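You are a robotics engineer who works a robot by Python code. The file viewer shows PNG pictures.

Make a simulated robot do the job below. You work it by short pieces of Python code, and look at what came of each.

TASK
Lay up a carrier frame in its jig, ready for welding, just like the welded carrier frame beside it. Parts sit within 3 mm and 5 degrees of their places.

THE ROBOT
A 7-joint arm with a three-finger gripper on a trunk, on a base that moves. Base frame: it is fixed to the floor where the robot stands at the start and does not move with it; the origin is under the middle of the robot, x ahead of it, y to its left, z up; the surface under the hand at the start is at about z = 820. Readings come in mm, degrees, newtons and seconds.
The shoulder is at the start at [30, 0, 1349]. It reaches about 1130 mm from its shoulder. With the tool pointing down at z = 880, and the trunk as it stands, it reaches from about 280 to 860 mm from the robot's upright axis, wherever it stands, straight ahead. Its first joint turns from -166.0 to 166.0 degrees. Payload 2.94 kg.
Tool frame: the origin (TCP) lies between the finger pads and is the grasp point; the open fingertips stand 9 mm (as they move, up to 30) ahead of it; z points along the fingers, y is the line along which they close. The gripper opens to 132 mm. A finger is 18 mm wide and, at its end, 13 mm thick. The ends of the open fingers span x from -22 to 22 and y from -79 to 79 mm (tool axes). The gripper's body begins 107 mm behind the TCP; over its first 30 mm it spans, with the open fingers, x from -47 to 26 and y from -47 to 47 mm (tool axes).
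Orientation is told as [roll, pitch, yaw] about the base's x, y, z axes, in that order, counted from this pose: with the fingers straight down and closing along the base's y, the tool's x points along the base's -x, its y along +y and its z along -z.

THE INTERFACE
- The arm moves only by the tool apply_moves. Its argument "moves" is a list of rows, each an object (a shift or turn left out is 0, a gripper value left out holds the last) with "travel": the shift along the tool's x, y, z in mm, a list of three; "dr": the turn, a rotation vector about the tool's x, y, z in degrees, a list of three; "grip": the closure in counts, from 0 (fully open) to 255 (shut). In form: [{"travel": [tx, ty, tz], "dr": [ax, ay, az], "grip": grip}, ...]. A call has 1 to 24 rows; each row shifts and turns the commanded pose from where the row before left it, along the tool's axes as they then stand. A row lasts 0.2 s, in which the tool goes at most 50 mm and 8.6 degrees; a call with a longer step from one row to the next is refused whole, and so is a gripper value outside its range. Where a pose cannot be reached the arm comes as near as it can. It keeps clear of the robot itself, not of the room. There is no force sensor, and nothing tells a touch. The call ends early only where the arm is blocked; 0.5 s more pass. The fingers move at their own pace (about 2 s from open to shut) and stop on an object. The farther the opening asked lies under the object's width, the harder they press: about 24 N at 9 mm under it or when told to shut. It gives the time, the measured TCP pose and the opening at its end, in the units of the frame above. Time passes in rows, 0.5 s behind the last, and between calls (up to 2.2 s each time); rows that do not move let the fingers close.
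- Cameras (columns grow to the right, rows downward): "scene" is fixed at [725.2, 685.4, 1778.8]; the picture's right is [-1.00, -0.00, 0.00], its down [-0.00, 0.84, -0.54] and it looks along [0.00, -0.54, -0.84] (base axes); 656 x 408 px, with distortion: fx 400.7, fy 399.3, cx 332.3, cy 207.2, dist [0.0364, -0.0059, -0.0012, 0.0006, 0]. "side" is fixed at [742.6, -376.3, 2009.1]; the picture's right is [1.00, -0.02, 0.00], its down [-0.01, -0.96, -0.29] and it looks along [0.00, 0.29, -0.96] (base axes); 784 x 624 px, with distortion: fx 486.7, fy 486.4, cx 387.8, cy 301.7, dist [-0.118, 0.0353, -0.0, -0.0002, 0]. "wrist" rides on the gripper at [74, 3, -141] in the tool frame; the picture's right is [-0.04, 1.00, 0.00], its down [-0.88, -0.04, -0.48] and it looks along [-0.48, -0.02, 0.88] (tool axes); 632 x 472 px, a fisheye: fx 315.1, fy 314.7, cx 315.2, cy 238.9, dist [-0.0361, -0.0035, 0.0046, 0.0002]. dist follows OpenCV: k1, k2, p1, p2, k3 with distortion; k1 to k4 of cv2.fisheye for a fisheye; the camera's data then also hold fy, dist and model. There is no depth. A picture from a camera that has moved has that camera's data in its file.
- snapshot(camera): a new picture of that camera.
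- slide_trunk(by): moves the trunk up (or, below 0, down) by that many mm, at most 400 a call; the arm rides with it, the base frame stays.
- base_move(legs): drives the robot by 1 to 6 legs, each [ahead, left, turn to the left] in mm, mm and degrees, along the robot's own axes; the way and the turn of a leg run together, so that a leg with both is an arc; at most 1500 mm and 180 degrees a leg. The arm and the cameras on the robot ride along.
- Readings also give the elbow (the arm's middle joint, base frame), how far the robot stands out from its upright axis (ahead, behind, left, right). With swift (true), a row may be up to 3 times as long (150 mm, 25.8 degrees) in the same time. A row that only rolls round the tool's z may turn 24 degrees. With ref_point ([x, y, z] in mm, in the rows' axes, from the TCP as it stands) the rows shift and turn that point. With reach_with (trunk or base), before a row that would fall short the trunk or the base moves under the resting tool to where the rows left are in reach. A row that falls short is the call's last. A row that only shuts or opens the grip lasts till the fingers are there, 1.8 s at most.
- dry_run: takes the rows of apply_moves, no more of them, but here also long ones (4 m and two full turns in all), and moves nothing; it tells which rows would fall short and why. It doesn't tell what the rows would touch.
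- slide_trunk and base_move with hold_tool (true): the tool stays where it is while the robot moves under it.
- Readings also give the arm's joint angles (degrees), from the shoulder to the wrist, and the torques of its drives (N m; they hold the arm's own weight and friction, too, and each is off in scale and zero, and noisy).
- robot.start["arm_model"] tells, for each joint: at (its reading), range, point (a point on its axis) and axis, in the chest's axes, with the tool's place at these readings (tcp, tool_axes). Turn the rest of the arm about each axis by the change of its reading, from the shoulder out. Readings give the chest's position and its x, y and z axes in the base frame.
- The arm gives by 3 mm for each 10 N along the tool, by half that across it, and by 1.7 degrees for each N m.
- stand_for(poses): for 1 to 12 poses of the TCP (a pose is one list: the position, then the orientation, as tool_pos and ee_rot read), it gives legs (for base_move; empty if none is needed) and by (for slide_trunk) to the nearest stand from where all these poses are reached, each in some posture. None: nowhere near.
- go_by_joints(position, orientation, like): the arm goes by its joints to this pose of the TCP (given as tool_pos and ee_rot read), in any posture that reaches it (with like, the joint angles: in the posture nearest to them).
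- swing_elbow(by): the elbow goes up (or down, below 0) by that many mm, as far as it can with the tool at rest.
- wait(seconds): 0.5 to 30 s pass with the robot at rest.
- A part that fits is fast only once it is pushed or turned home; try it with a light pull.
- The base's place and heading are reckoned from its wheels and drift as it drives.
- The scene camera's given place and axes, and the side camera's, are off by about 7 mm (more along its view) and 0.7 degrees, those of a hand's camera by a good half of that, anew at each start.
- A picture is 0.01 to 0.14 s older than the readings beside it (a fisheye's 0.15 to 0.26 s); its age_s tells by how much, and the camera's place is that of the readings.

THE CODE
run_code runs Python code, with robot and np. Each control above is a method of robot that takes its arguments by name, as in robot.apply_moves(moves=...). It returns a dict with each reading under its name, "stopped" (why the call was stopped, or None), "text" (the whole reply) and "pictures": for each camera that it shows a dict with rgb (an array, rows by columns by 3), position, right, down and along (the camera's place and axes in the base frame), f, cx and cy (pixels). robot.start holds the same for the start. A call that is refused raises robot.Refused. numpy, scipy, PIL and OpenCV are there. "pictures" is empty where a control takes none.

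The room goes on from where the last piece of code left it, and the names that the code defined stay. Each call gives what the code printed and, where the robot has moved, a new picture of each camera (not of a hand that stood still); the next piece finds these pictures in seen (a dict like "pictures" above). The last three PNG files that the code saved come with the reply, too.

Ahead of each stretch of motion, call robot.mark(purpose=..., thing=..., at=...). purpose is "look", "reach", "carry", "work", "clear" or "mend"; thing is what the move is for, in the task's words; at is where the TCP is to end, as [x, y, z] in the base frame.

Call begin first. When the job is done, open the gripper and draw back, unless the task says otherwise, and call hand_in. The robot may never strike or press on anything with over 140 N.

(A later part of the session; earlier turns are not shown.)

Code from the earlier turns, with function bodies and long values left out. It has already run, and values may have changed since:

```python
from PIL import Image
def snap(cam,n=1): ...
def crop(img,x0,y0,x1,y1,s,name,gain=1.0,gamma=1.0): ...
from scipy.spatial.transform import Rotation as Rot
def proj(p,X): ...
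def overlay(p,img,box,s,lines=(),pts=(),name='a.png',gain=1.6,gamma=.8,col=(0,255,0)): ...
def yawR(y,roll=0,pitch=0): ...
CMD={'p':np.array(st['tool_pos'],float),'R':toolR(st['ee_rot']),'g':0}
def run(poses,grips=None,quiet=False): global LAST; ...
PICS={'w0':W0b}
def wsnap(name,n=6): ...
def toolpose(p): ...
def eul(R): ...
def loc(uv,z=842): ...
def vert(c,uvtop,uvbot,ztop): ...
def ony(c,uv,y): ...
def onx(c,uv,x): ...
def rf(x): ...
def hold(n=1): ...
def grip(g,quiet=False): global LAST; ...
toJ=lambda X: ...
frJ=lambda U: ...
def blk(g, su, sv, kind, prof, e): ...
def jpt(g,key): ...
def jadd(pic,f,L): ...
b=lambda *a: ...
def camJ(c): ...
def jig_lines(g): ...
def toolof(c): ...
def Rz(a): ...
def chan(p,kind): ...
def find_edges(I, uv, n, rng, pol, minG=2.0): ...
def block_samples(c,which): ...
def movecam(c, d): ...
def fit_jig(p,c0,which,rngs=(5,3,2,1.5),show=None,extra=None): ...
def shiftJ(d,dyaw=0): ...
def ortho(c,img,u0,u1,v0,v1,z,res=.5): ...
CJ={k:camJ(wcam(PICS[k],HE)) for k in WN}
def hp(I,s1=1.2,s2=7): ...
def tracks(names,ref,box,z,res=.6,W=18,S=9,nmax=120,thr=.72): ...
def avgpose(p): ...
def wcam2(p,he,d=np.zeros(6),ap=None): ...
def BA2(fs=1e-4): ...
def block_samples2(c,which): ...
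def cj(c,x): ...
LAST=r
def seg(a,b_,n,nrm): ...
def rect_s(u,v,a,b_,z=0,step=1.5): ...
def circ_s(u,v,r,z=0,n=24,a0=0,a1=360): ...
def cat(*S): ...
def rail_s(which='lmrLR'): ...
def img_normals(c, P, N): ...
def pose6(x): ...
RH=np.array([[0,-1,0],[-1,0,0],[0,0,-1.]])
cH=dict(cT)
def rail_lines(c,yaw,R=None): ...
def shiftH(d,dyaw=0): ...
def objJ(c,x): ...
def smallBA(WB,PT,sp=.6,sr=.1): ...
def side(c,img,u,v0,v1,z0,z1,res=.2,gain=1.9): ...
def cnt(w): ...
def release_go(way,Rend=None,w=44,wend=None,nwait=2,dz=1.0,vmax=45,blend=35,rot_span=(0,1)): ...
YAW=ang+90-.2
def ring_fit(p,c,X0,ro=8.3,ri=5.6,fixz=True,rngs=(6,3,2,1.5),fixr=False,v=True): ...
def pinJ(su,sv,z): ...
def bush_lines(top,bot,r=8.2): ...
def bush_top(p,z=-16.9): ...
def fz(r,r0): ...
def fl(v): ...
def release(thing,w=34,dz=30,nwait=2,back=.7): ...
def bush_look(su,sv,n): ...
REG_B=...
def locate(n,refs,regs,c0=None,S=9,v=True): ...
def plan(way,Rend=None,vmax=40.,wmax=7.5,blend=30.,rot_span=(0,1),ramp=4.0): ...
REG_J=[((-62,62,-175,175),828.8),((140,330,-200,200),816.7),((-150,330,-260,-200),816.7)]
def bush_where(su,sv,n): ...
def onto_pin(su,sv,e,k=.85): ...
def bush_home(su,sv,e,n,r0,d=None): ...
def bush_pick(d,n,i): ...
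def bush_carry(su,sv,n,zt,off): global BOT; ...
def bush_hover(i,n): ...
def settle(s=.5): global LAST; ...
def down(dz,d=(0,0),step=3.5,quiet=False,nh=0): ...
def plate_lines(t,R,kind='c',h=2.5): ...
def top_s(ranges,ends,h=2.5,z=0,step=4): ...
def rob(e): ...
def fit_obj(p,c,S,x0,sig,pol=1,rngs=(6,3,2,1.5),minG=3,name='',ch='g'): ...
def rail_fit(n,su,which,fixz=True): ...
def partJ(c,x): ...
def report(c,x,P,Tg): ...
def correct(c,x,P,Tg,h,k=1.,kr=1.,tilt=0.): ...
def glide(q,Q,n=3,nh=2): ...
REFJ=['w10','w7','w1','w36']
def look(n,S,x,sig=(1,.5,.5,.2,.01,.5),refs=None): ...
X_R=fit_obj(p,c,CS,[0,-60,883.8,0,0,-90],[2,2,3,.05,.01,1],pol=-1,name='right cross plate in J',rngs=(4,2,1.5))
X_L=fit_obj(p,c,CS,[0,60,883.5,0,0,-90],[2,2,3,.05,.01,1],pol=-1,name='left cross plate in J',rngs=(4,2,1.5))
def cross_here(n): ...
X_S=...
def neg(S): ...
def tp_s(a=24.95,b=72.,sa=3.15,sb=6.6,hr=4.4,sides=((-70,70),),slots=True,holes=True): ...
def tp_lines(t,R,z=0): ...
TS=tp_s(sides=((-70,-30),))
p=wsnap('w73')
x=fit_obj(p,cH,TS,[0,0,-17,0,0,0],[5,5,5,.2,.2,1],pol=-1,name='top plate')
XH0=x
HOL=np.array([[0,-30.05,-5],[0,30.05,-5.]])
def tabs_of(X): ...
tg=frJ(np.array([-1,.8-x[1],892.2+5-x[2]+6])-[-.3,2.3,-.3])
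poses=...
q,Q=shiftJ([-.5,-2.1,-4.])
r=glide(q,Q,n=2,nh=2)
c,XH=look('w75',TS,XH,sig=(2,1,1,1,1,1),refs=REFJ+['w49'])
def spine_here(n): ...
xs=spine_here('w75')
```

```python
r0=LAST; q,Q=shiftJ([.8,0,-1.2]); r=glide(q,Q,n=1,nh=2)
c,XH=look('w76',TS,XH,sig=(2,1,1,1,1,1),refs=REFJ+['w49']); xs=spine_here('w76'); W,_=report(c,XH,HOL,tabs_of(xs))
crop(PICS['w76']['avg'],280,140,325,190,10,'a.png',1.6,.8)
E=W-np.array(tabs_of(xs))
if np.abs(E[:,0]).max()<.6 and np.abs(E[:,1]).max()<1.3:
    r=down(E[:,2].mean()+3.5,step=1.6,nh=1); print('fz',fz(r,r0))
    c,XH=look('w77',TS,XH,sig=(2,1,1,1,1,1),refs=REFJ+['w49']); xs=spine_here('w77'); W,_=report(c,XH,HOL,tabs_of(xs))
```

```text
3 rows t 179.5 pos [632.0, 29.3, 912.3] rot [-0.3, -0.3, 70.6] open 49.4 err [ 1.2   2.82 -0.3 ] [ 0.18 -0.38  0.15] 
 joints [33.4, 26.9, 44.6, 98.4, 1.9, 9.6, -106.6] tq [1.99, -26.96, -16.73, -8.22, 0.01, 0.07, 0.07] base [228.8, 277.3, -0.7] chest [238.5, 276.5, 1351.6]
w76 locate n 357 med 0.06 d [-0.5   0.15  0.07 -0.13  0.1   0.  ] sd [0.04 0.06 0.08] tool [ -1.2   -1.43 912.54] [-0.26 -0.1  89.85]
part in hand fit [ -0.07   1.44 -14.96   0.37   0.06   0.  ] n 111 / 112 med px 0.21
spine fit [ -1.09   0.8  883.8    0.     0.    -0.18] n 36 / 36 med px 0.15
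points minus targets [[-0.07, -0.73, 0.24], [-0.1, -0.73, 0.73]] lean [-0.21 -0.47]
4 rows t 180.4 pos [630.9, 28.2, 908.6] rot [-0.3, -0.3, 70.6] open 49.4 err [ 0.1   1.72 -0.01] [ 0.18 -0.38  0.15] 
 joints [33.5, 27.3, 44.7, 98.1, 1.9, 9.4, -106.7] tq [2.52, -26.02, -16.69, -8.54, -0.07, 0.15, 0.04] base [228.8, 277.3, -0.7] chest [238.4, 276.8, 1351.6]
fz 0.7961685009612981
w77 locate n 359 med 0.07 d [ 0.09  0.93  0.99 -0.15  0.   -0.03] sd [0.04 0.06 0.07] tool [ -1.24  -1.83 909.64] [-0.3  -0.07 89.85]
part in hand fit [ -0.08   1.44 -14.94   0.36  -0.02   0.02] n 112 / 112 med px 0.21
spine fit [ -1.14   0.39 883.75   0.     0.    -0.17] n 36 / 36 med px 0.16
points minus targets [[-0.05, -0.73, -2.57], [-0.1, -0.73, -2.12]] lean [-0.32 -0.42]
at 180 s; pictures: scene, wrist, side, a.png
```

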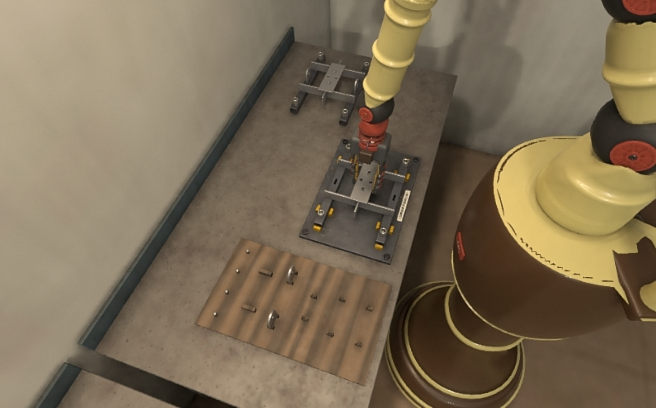

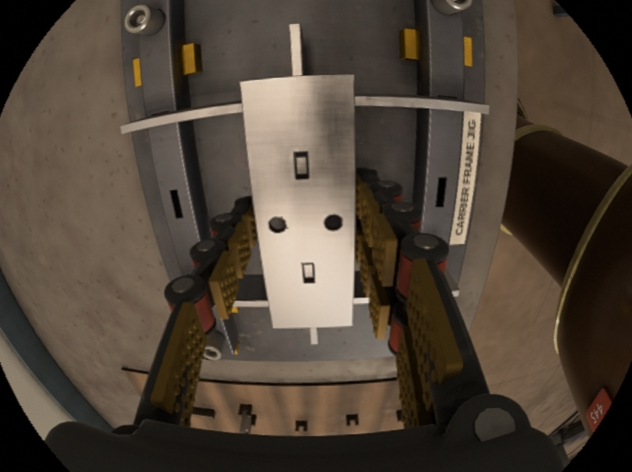

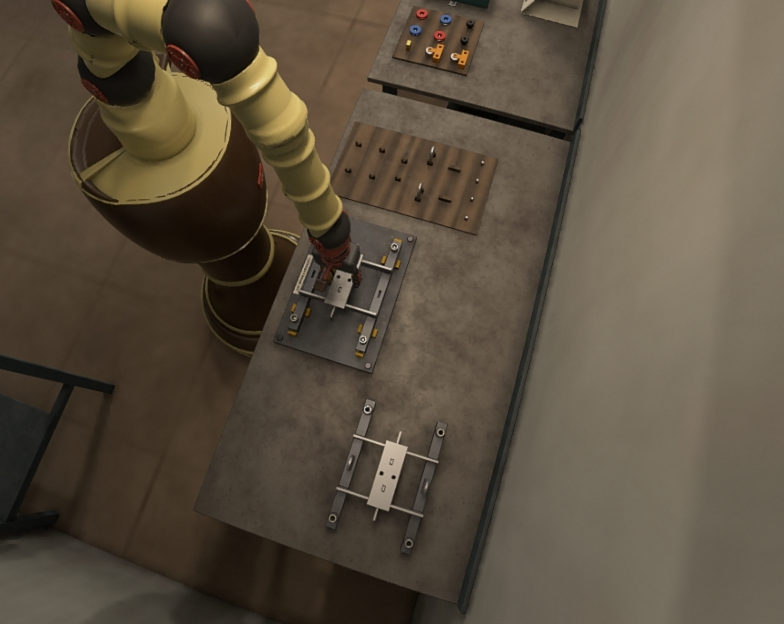

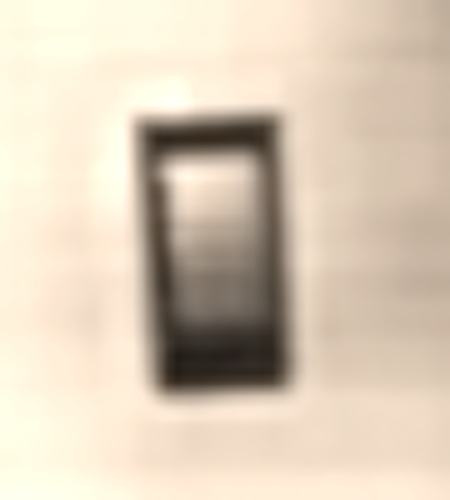

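```python
r=down(6.0,(0,.6),step=2,nh=1); print('fz',fz(r,r0))
c,XH=look('w78',TS,XH,sig=(2,1,1,1,1,1),refs=REFJ+['w49']); xs=spine_here('w78'); W,_=report(c,XH,HOL,tabs_of(xs))
```

```text
4 rows t 181.4 pos [631.7, 28.8, 903.6] rot [-0.2, -0.2, 70.6] open 49.4 err [0.7  1.75 0.99] [ 0.12 -0.26  0.15] 
 joints [33.2, 28.1, 44.9, 97.5, 1.2, 9.0, -105.7] tq [1.66, -25.07, -16.02, -7.7, -0.06, 0.18, 0.26] base [228.8, 277.3, -0.7] chest [238.2, 276.6, 1351.6]
fz 2.9543859708715896
w78 locate n 347 med 0.07 d [-0.05 -0.27  1.11 -0.04 -0.07  0.02] sd [0.05 0.06 0.07] tool [ -0.68  -1.67 903.62] [-0.32 -0.09 89.86]
part in hand fit [ -0.05   1.45 -14.89   0.29  -0.01   0.  ] n 112 / 112 med px 0.24
spine fit [ -0.96   0.08 883.82   0.01   0.    -0.22] n 36 / 36 med px 0.15
points minus targets [[0.39, -0.24, -8.59], [0.31, -0.25, -8.2]] lean [-0.33 -0.38]
at 181 s; pictures: scene, wrist, side
```

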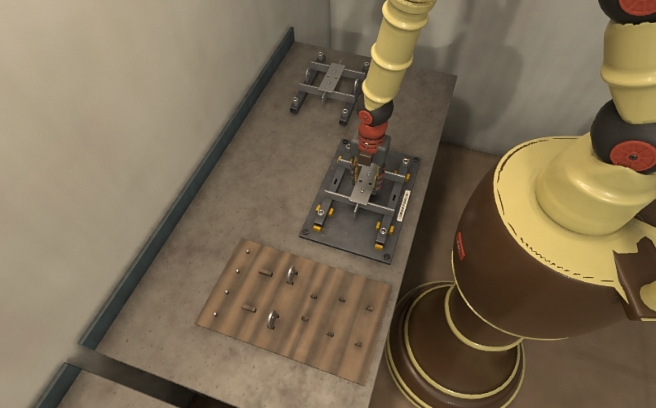

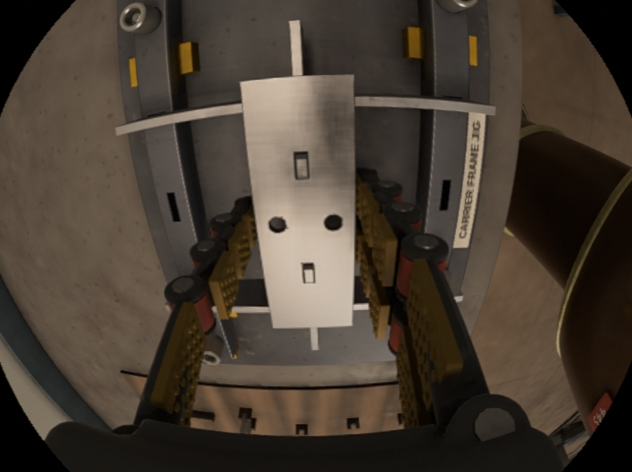

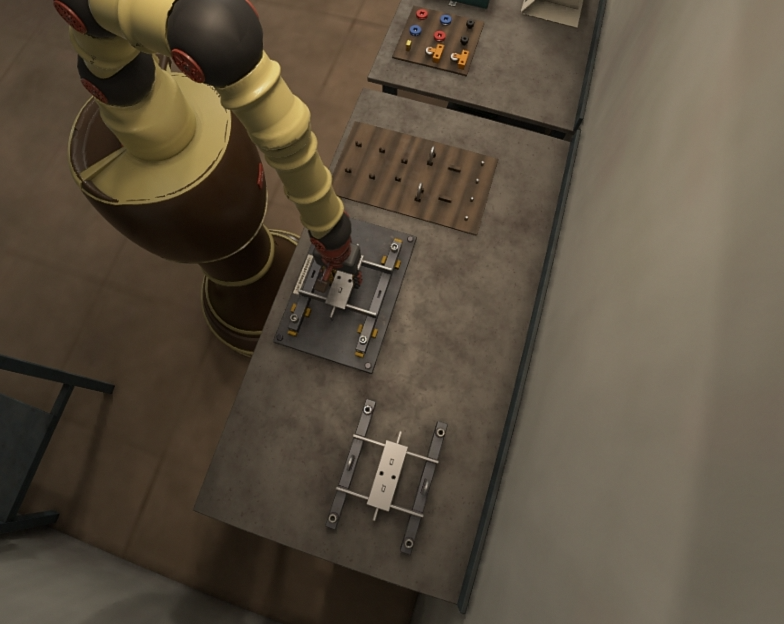

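```python
release('top plate',w=66,dz=34,back=.3,nwait=2)
p=wsnap('w79',8); c=locate('w79',REFJ+['w49'],REG_J)
X_T=fit_obj(p,c,tp_s(slots=False),[-.6,0,888.7,0,0,0],[2,2,3,.3,.3,1],pol=-1,name='top plate in J',rngs=(4,2,1.5))
def lug_prof(R=18.,sh=30.,ta=9.8,td=8.):
    t=np.linspace(0,np.pi,13)
    return [(R*np.cos(a),R*np.sin(a)) for a in t]+[(-R,-sh),(-ta,-sh),(-ta,-sh-td),(ta,-sh-td),(ta,-sh),(R,-sh),(R,0)]
def lug_lines(t,R=np.eye(3),h=2.5,**k):
    a=np.linspace(0,2*np.pi,17); L=[[(s_*h,v,z) for v,z in lug_prof(**k)] for s_ in(1,-1)]+[np.c_[0*a+s_*h,6*np.cos(a),6*np.sin(a)] for s_ in(1,-1)]
    return [np.array(l,float)@R.T+t for l in L]
LGR=np.array([98.5,309.5,860.6]); LGL=np.array([98.5,429.5,860.6])
def tile(n,X,s=7,w=42,lines=None,gain=2.0):
    u=proj(CJ[n],X-[0,0,10]).round().astype(int); x0=int(np.clip(u[0]-w,0,632-2*w)); y0=int(np.clip(u[1]-w,0,472-2*w))
    return overlay(CJ[n],PICS[n]['avg'],(x0,y0,x0+2*w,y0+2*w),s,lug_lines(X) if lines is None else lines,name=None,gain=gain)
for n in ['w56','w64','w73']: locate(n,['w11','w12','w47'],REG_B)
Image.fromarray(np.vstack([np.hstack([tile(n,LGR,5) for n in ['w28','w35','w73']]),np.hstack([tile(n,LGR,5) for n in ['w47','w56','w64']])])).save('a.png')
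Image.fromarray(np.vstack([np.hstack([tile(n,LGL,5) for n in ['w28','w35','w42']]),np.hstack([tile(n,LGL,5) for n in ['w47','w56','w41']])])).save('b.png')
```

```text
5 rows t 183.3 pos [631.2, 29.4, 937.8] rot [-0.2, -0.2, 70.6] open 66.2 err [0.2  2.35 0.89] [ 0.12 -0.26  0.15] 
 joints [33.4, 23.8, 43.6, 100.5, 0.9, 11.7, -105.6] tq [2.25, -23.88, -16.41, -8.59, -0.01, 0.2, 0.05] base [228.8, 277.3, -0.7] chest [236.3, 277.3, 1350.9]
w79 locate n 365 med 0.07 d [-0.31 -0.05 -1.07 -0.16 -0.   -0.01] sd [0.04 0.06 0.07] tool [ -2.34  -1.75 936.56] [-0.27  0.05 89.83]
top plate in J fit [ -0.89   0.48 888.09   0.23  -0.06  -0.22] n 116 / 116 med px 0.18
w56 locate n 167 med 0.11 d [-1.01  3.03 -0.22  0.02 -0.17 -0.04] sd [0.07 0.09 0.11] tool [-41.77 371.36 902.89] [-0.52 -0.06 89.96]
w64 locate n 206 med 0.11 d [-0.51  1.04 -1.1   0.08 -0.07 -0.  ] sd [0.05 0.06 0.07] tool [ 29.14 370.92 911.04] [-0.14 -0.21 89.61]
w73 locate n 139 med 0.12 d [-0.36 -0.03 -1.01  0.03 -0.02  0.03] sd [0.04 0.04 0.05] tool [163.64 374.79 854.9 ] [-0.26 -0.03 89.77]
at 183 s; pictures: scene, wrist, side, a.png, b.png
```

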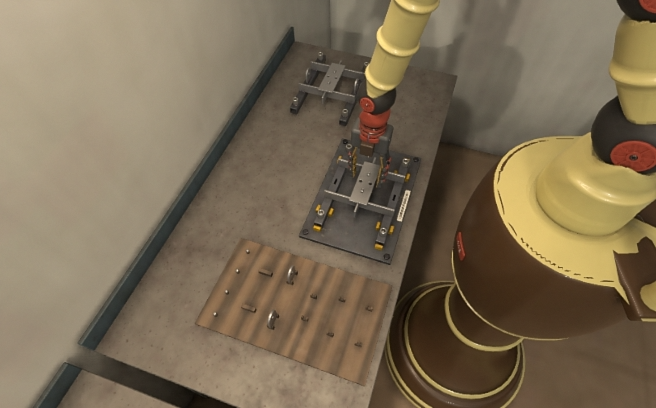

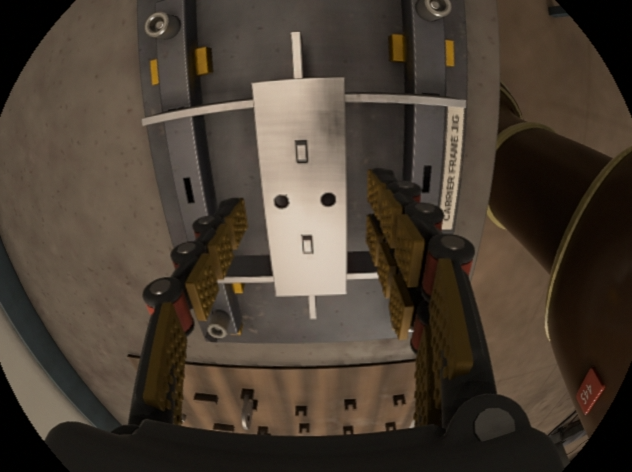

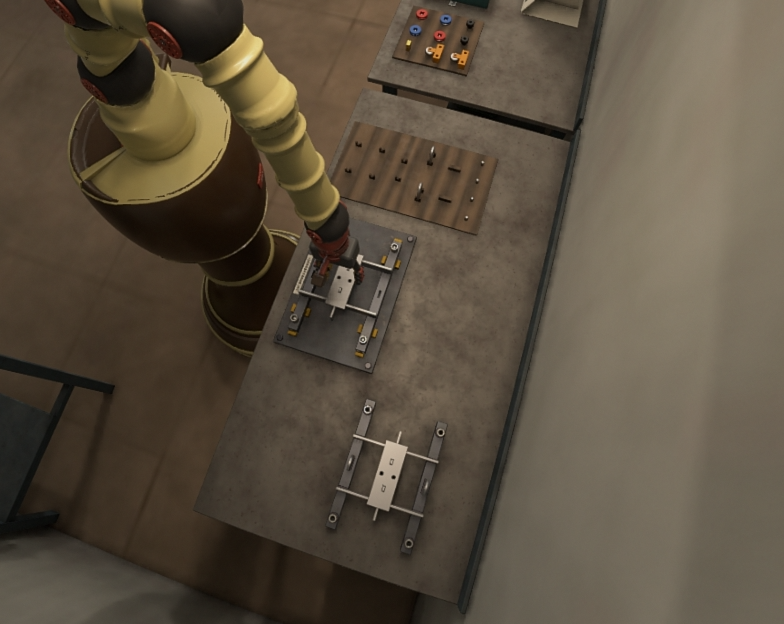

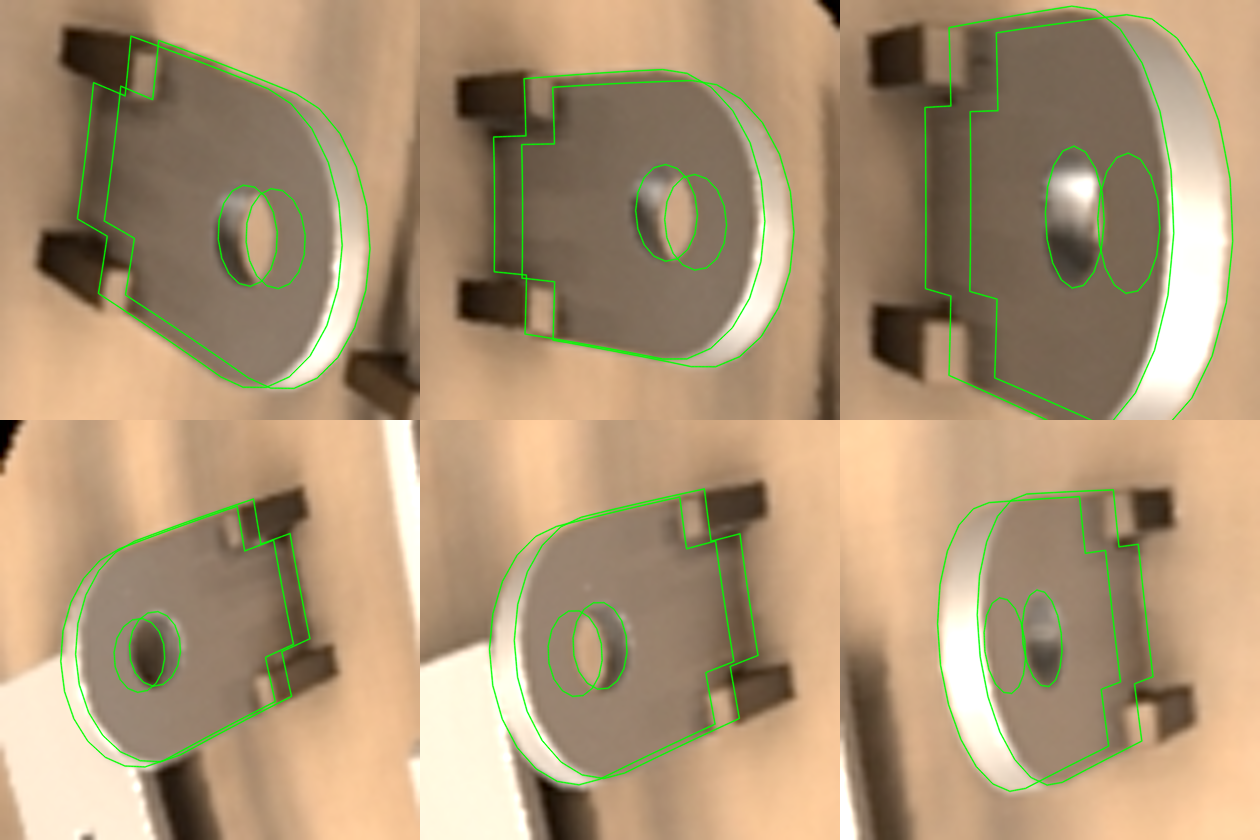

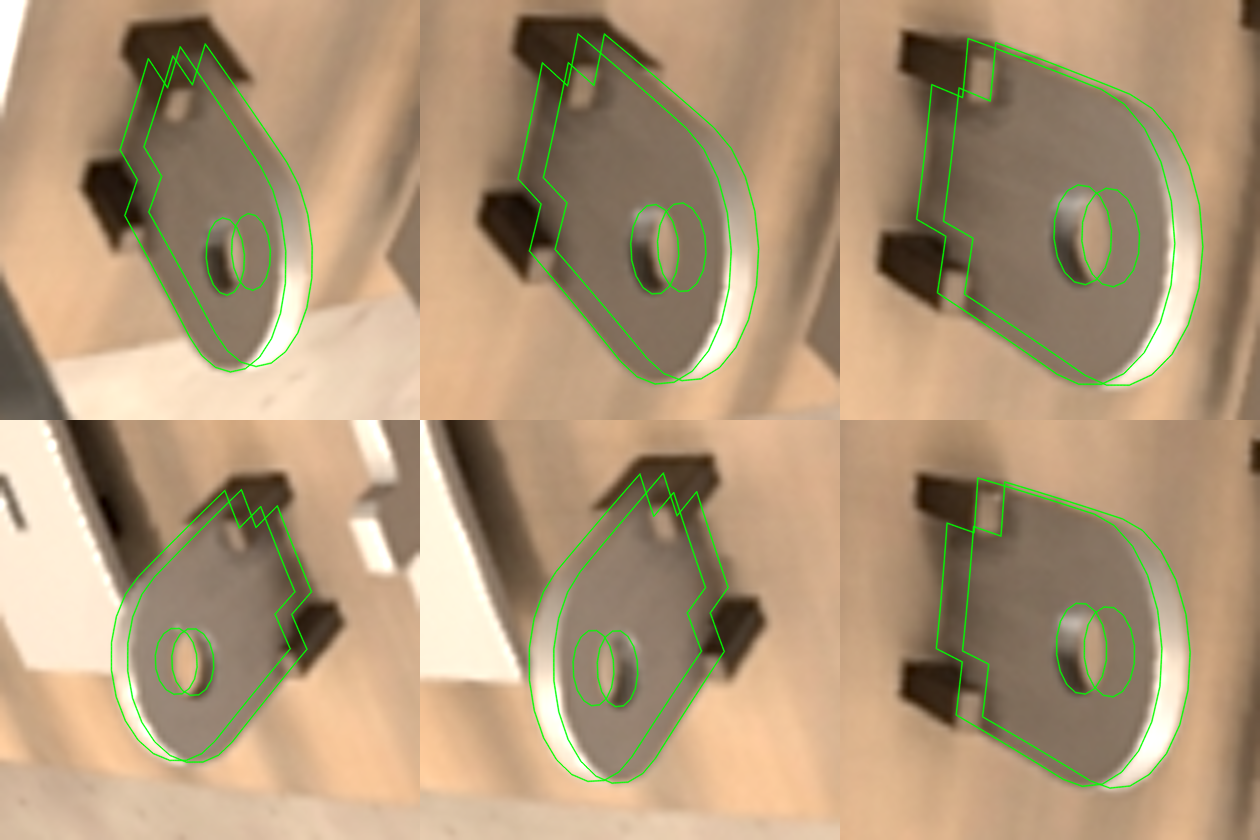

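```python
LGR=np.array([98.7,309.7,860.2]); LGL=np.array([98.7,429.7,860.2]); LK=dict(sh=29.,td=7.)
def lug_hover(X,n,thing,via):
    tg=frJ(X+[0,0,60]-[-.7,2.3,1.5])
    robot.mark(purpose='reach',thing=thing,at=fl(frJ(X+[0,0,24])))
    poses=plan([via,tg+[-3,-6,32],tg],yawR(YAW+.15),vmax=36,blend=25,ramp=5); r=run(poses+[poses[-1]]*3,cnt(26))
    p=wsnap(n); c=locate(n,['w12','w64','w72'],REG_B); pt,Rt=toolof(c); print('lug from tcp',X-pt)
    Image.fromarray(np.hstack([tile(n,X,7,48,lug_lines(X,**LK),1.6),tile(n,X,7,48,[],1.6)])).save('a.png')
    return c
c=lug_hover(LGR,'w80','lifting lug',np.r_[frJ([10,35,0])[:2],952])
```

```text
17 rows t 187.6 pos [828.5, 289.0, 920.0] rot [-0.2, -0.3, 70.5] open 25.6 err [0.2  1.35 1.3 ] [ 0.22 -0.29 -0.1 ] 
 joints [-1.9, 36.6, 36.8, 83.4, 0.4, 22.5, -69.7] tq [2.2, -30.85, -18.95, -11.53, 0.05, 0.04, -0.03] base [228.8, 277.3, -0.7] chest [239.6, 279.3, 1351.6]
w80 locate n 476 med 0.12 d [-1.48  1.01 -0.02  0.02 -0.04 -0.03] sd [0.03 0.03 0.03] tool [ 97.94 310.26 919.78] [-0.29 -0.2  89.77]
lug from tcp [  0.76  -0.56 -59.58]
at 188 s; pictures: scene, wrist, side, a.png
```

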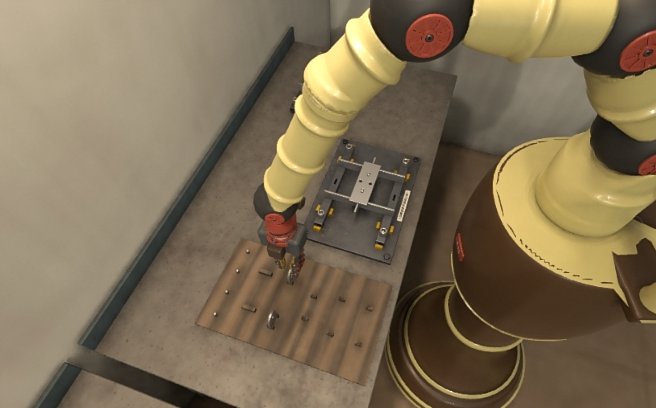

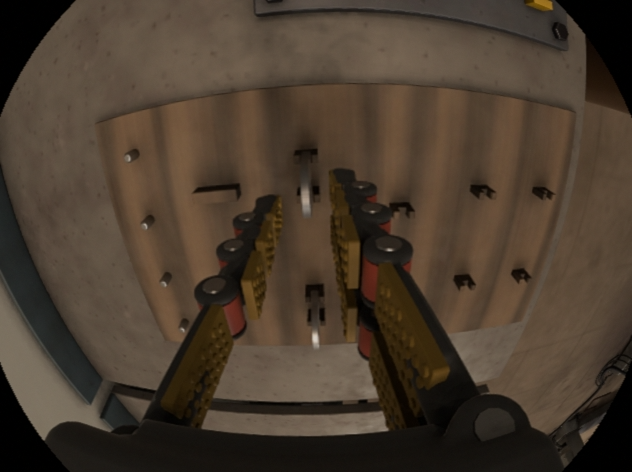

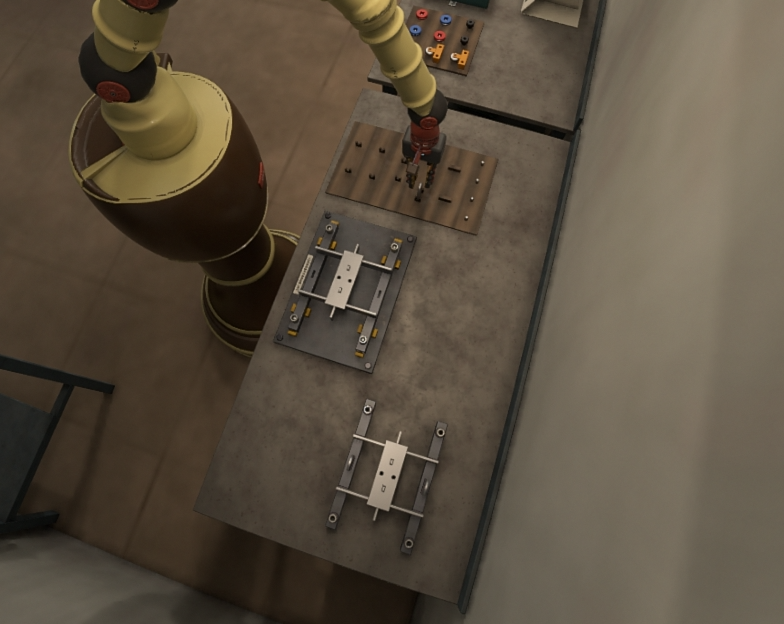

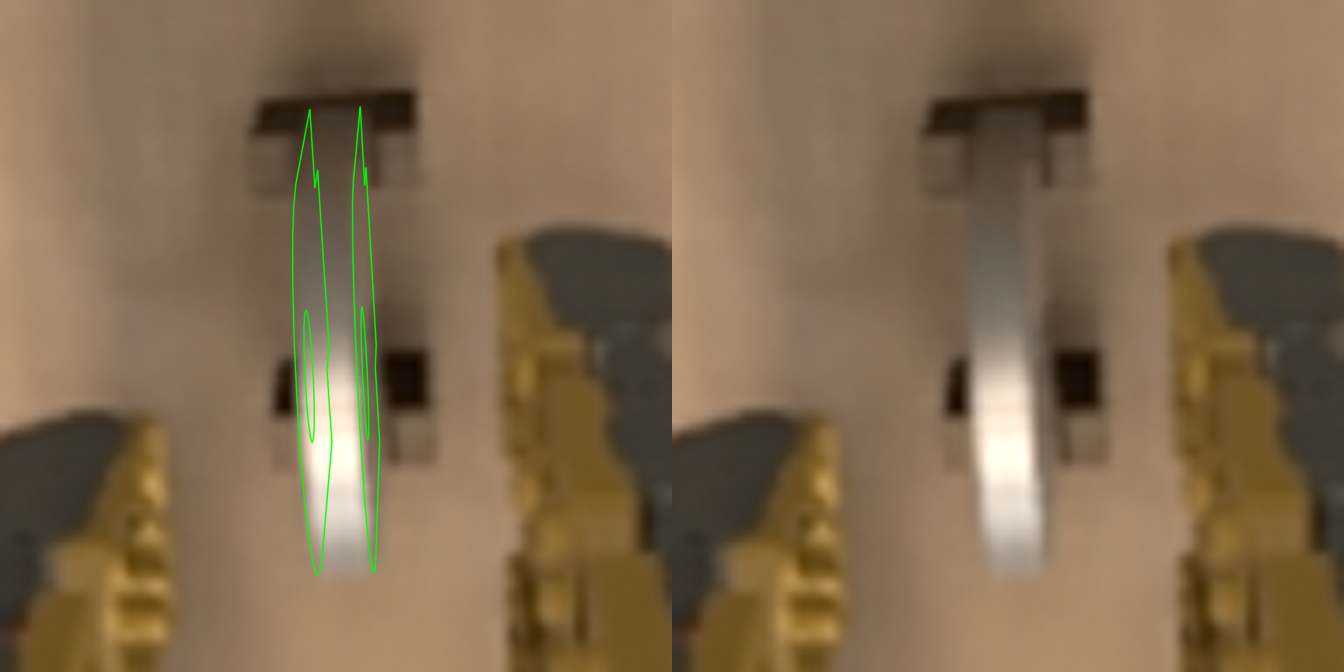

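```python
def lug_pick(X,c,n):
    d=X-toolof(c)[0]; q,Q=shiftJ([d[0]*.8-.4,d[1]*.6,d[2]+24.5]); poses=plan([q],Q,vmax=12); r=run(poses+[poses[-1]]*2,cnt(20))
    p=wsnap(n); c=locate(n,['w12','w64','w72','w80'],REG_B); pt,Rt=toolof(c); h=RH@Rt.T@(X-pt); print('lug in hand frame',h)
    if abs(h[0])>1.5 or abs(h[1])>2.5 or abs(h[2]+24.5)>3.5: print('OFF'); return None
    r=grip(255); r=run(hold(1),quiet=True); p=wsnap(n+'g'); c=locate(n+'g',['w12','w64','w72','w80'],REG_B); pt,Rt=toolof(c); h=RH@Rt.T@(X-pt); print('lug in hand frame',h)
    o=Rot.from_matrix(RH@Rt.T).as_euler('xyz',degrees=True); x=np.r_[0,h[1],h[2],o[0],0,0]
    lug_view(n+'g',x); return x
def lug_view(n,x,name='a.png'):
    p=PICS[n]; t,R=pose6(x)
    Image.fromarray(np.hstack([overlay(cH,p['avg'],(280,145,335,255),9,L,name=None,gain=g) for L,g in((lug_lines(t,R,**LK),1.7),([],1.7))])).save(name)
XL=lug_pick(LGR,c,'w81')
```

```text
8 rows t 189.3 pos [828.8, 289.0, 884.8] rot [-0.1, 0.0, 70.4] open 20.6 err [0.42 1.73 1.18] [-0.03 -0.09 -0.2 ] 
 joints [-1.9, 40.6, 37.5, 80.8, 0.1, 20.6, -69.5] tq [1.72, -31.18, -18.82, -10.9, -0.03, 0.02, 0.05] base [228.8, 277.3, -0.7] chest [239.8, 279.3, 1351.6]
w81 locate n 763 med 0.09 d [-0.88 -1.3   0.39  0.03 -0.05  0.01] sd [0.02 0.01 0.02] tool [ 98.03 307.97 884.75] [-0.19 -0.04 89.78]
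lug in hand frame [  0.58   1.72 -24.56]
grip 255 t 190.3 open 5.0 [829.1, 289.0, 885.0] [-0.1, 0.1, 70.5] None
w81g locate n 753 med 0.10 d [-1.24 -0.51 -0.46  0.02 -0.03 -0.03] sd [0.02 0.01 0.02] tool [ 97.93 308.87 884.1 ] [-0.16  0.07 89.79]
lug in hand frame [  0.7    0.86 -23.9 ]
at 191 s; pictures: scene, wrist, side, a.png
```

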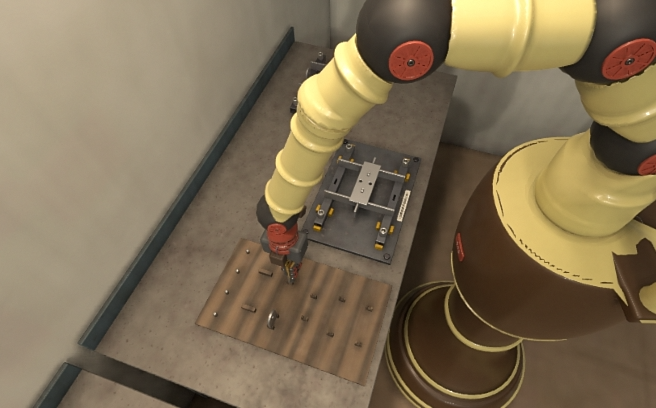

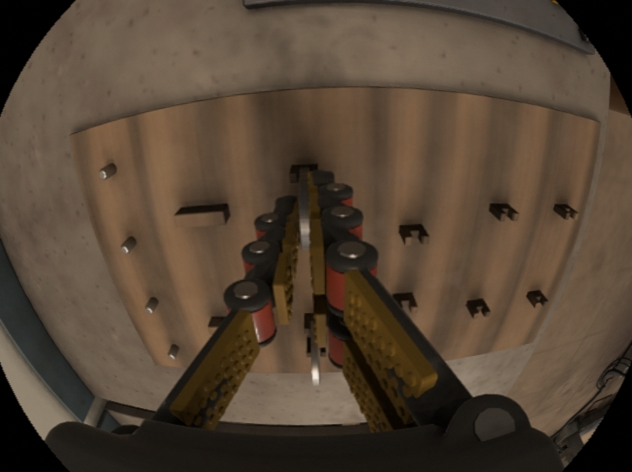

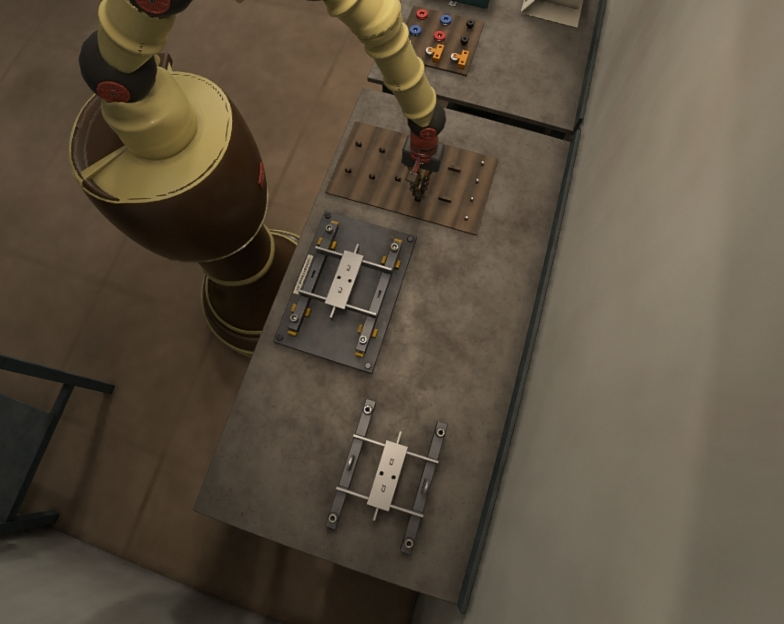

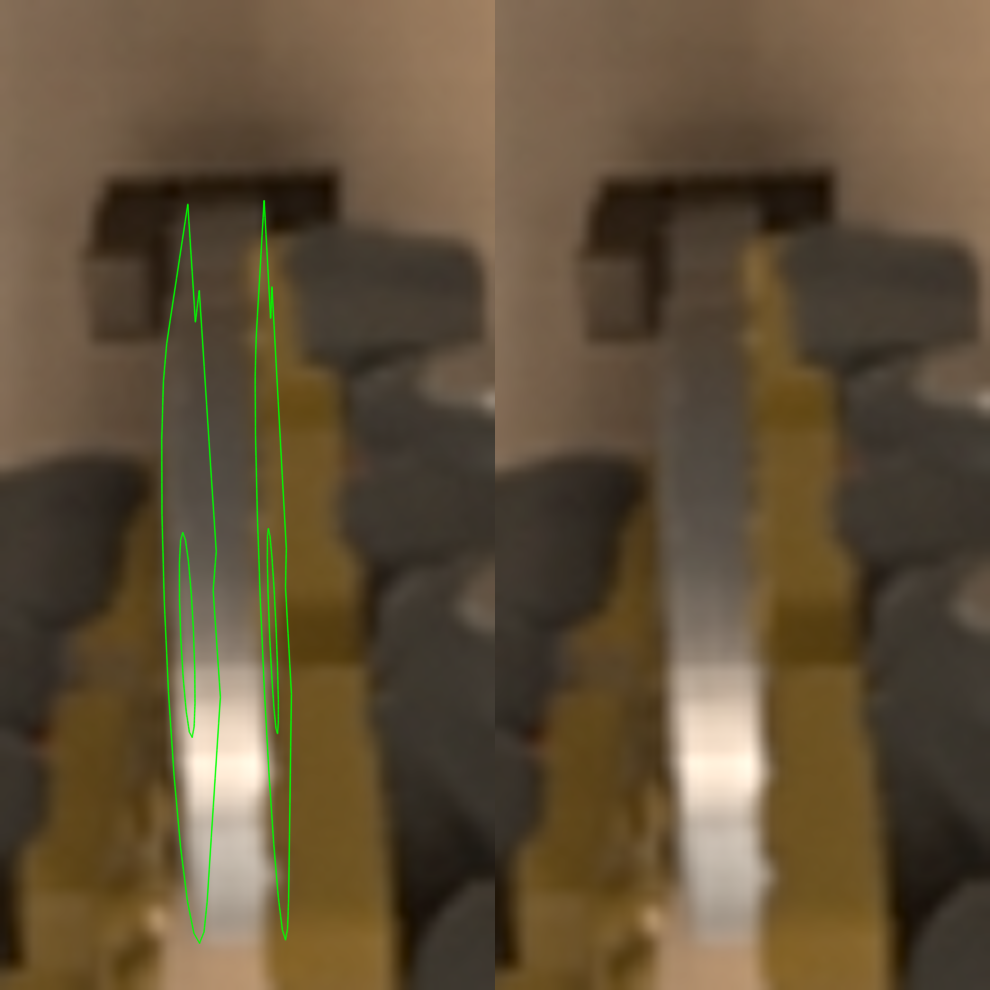

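```python
s=snap('side',3); Image.fromarray(np.clip(s['avg'],0,255).astype(np.uint8)).save('a.png')
s2=snap('scene',3); Image.fromarray(np.clip(s2['avg'],0,255).astype(np.uint8)).resize((1312,816),Image.LANCZOS).save('b.png')
Image.fromarray(np.clip(PICS['w81g']['avg'],0,255).astype(np.uint8)).resize((1264,944),Image.LANCZOS).save('c.png')
print(toolof(CJ['w81g']), toJ(CMD['p']))
for n in ['w74','w79']:
    print(n,toolof(CJ[n])[0],toJ(PICS[n]['cmd'][0]))
for k in sorted(CJ):
    if 'cmd' in PICS.get(k,{}):
        print(k,toolof(CJ[k])[0].round(1),(toolof(CJ[k])[0]-toJ(PICS[k]['cmd'][0])).round(1), eul(toolof(CJ[k])[1]).round(2))
```

```text
(array([ 97.93, 308.87, 884.1 ]), array([[-0., -1.,  0.],
       [-1.,  0., -0.],
       [ 0., -0., -1.]])) [ 99.61 307.06 883.62]
w74 [ -1.31   1.69 917.23] [ -0.7   -2.36 917.8 ]
w79 [ -2.34  -1.75 936.56] [ -0.4   -3.86 936.91]
w1 [  10.1 -384.6 1061. ] [-4.7 -2.4  1. ] [-0.09  0.12 61.28]
w10 [-89.1   0.7 981.3] [-3.9 -0.3  0.8] [-0.27 -0.17 89.97]
w11 [ 41.1 333.9 982.9] [-2.6  2.3  2.4] [-0.16 -0.18 89.39]
w12 [198.4 313.6 959.3] [-2.4  1.4  2.5] [-0.03 -0.4  89.95]
w13 [344.5 297.6 908. ] [-1.3  3.5  3. ] [-0.2  -0.35 89.89]
w14 [347.  294.8 855.2] [-0.8  3.3  4.3] [-0.1  -0.31 89.9 ]
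w15 [ 86.2  -0.1 916.3] [-2.1  1.8  1.3] [ 0.08 -0.2  89.47]
w16 [ 88.1   1.5 883.2] [-2.1  2.9  1.2] [-0.19 -0.36 90.05]
w17 [ 87.3  -1.3 867.2] [-2.4  1.9  3. ] [-0.11  0.2  90.07]
w18 [237.5 279.7 913.4] [-2.5  2.4  0.9] [-0.22 -0.36 90.04]
w19 [238.9 280.1 882.1] [-2.4  2.3  2.2] [-0.11 -0.3  90.02]
w2 [  66.3 -442.5  946. ] [-4.5 -0.5  1. ] [-0.26 -0.14 91.74]
w21 [ 85.2 126.4 942.1] [-3.8  3.8  2.6] [ 0.  -0.1 90. ]
w22 [ 89.8 126.1 931. ] [-1.8  4.2  2.6] [ 0.01 -0.13 90.02]
w25 [ 87.9 124.6 890.6] [-1.4  3.2  4.5] [-0.12 -0.3  90.12]
w26 [ 86.3 124.7 917.4] [-3.   3.3  0.6] [-0.03 -0.24 90.06]
w27 [236.9 340.1 909.2] [-3.7  2.5  4.8] [-0.27 -0.29 90.01]
w28 [239.8 339.  879.1] [-2.5  1.4  1.9] [-0.2  -0.21 90.01]
w29 [  86.7 -126.7  932.5] [-2.2  1.8 -0.7] [-0.12 -0.16 90.07]
w30 [  88.8 -124.5  918.6] [-0.9  1.9  1.9] [ 0.12 -0.13 90.07]
w31 [  88.4 -125.3  889.8] [-0.6  1.2  3.4] [-0.08 -0.19 90.09]
w32 [  88.4 -125.2  888.1] [-0.6  1.2  3.9] [-0.11 -0.18 90.09]
w33 [  88.4 -124.7  913.9] [-0.6  1.8 -1. ] [-0.12 -0.07 90.06]
w34 [241.  400.3 901.8] [-0.7  1.6  0.8] [-0.26 -0.19 89.96]
w35 [239.8 400.5 884.3] [-0.2  1.5  3.7] [-0.18 -0.16 89.95]
w35b [240.2 400.8 881.3] [0.4 1.8 2.7] [-0.2  -0.07 89.95]
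w36 [ -86.8 -124.1  932.8] [-0.2  1.7  0.7] [-0.08 -0.07 90.  ]
w37 [ -87.5 -124.6  916.4] [0.6 1.9 1.9] [-0.1  -0.11 90.1 ]
w38 [ -87.8 -124.2  890.9] [0.2 2.5 3.9] [-0.18  0.08 90.01]
w39 [ -87.9 -124.5  887.7] [0.  2.2 2.2] [-0.25  0.02 90.06]
w3b [  72.8 -435.8  859.3] [-1.8 -0.4  4.7] [-0.3  -0.37 91.42]
w4 [  69.9 -406.6  893.7] [-5.8 -1.7  0.7] [-0.14 -0.17 83.27]
w40 [ -88.7 -123.8  914.7] [-0.7  2.9 -1.5] [ 0.03 -0.38 89.97]
w41 [238.9 463.7 904. ] [-1.3  4.4  2. ] [-0.2  -0.21 89.82]
w42 [239.3 458.1 882.5] [-1.   1.5  3.9] [-0.19 -0.22 89.81]
w42b [240.  460.5 881.3] [-0.4  1.5  3.1] [-0.16 -0.13 89.82]
w43 [-85.3 125.6 932. ] [0.8 2.6 0.9] [ 0.03  0.08 89.79]
w43b [-85.4 125.6 932.6] [0.8 2.6 1.5] [ 0.02  0.07 89.81]
w44 [-87.6 125.2 918.2] [1.  2.5 4. ] [-0.24  0.04 89.86]
w45 [-87.7 125.3 887.9] [0.9 2.5 3.5] [-0.07  0.07 89.84]
w46 [-89.2 125.5 915.6] [-0.7  2.8  0.5] [-0.26  0.09 89.85]
w47 [-115.2  372.2  902.3] [-3.   3.3  0.8] [-0.14 -0.09 89.79]
w49 [  0.4 -57.5 908.2] [-0.1  3.5  1.2] [ 0.13 -0.26 -0.07]
w5 [  71.2 -405.4  854.6] [-6.3 -1.5  1.2] [-0.11 -0.12 83.14]
w50 [ -0.5 -61.1 900.6] [-0.8  2.7  0.2] [ 0.04  0.34 -0.02]
w51 [  0.5 -60.9 900.1] [-0.6  2.2 -0.3] [0.07 0.42 0.47]
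w52 [  0.5 -60.9 898. ] [-0.7  1.5  1.1] [0.09 0.58 0.46]
w53 [  0.1 -59.8 896.4] [-1.1  1.4 -0.5] [ 0.27  0.18 -0.01]
w54 [  0.  -59.8 891.6] [-1.2  1.8 -0. ] [ 0.26  0.19 -0.03]
w55 [  1.3 -59.9 926.8] [-0.   1.6 -2.9] [ 0.21  0.13 -0.3 ]
w56 [-41.8 371.4 902.9] [-2.1  3.4  1.2] [-0.52 -0.06 89.96]
w58 [ -1.4  60.7 903.8] [-1.2  2.7 -0.2] [ 0.21 -0.11 -0.04]
w59 [ -1.4  59.8 900. ] [-0.6  2.7  0.4] [ 0.22 -0.08 -0.05]
w60 [ -2.7  59.8 897.1] [-1.4  2.5  2.1] [ 0.23 -0.17 -0.01]
w61 [ -1.8  60.2 893.4] [-1.   3.   1.4] [ 0.23 -0.1  -0.03]
w62 [ -1.7  60.4 890.6] [-0.9  3.2  1.3] [ 0.22 -0.16 -0.02]
w63 [ -1.7  60.3 930.4] [-0.9  3.1  1.2] [ 0.2  -0.19 -0.04]
w64 [ 29.1 370.9 911. ] [-1.1  3.   0.4] [-0.14 -0.21 89.61]
w66 [ -1.9   1.6 927.2] [-1.6  2.6 -0.1] [-0.17 -0.18 89.89]
w67 [  0.7   1.1 922.5] [-0.2  3.1  0.1] [-0.13 -0.2  89.9 ]
w68 [ -0.7   0.2 913.9] [-0.3  2.9  0.5] [-0.17 -0.2  89.89]
w69 [ -1.2  -0.1 895.2] [-0.9  2.6  2.3] [-0.27 -0.2  89.9 ]
w7 [-90.8  -0.1 926.1] [-4.4 -1.2  4.1] [-0.03  0.18 90.48]
w70 [ -1.1   1.  891.7] [-1.   3.6  2.4] [-0.19 -0.12 89.9 ]
w71 [ -0.8  -0.7 934. ] [-0.6  1.9 -0. ] [-0.22 -0.11 89.89]
w72 [162.5 376.6 898.3] [-1.6  3.3  3.2] [-0.39 -0.17 89.77]
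w73 [163.6 374.8 854.9] [-0.2  2.1  0.3] [-0.26 -0.03 89.77]
w74 [ -1.3   1.7 917.2] [-0.6  4.  -0.6] [-0.28 -0.09 89.83]
w75 [ -2.4  -0.8 914.1] [-1.2  3.7  0.3] [-0.27 -0.1  89.88]
w76 [ -1.2  -1.4 912.5] [-0.8  3.  -0.1] [-0.26 -0.1  89.85]
w77 [ -1.2  -1.8 909.6] [-0.8  2.6  1. ] [-0.3  -0.07 89.85]
w78 [ -0.7  -1.7 903.6] [-0.3  2.2  1. ] [-0.32 -0.09 89.86]
w79 [ -2.3  -1.7 936.6] [-1.9  2.1 -0.4] [-0.27  0.05 89.83]
w8 [-86.    0.8 882.7] [-2.5 -0.8  4.7] [-0.    0.2  90.45]
w80 [ 97.9 310.3 919.8] [-1.5  2.9  1.1] [-0.29 -0.2  89.77]
w81 [ 98.  308.  884.8] [-1.6  0.9  1.1] [-0.19 -0.04 89.78]
w81g [ 97.9 308.9 884.1] [-1.7  1.8  0.5] [-0.16  0.07 89.79]
w9 [-88.1  -0.3 867.6] [-2.9 -1.3  7.1] [-0.18 -0.16 89.96]
at 191 s; pictures: a.png, b.png, c.png
```

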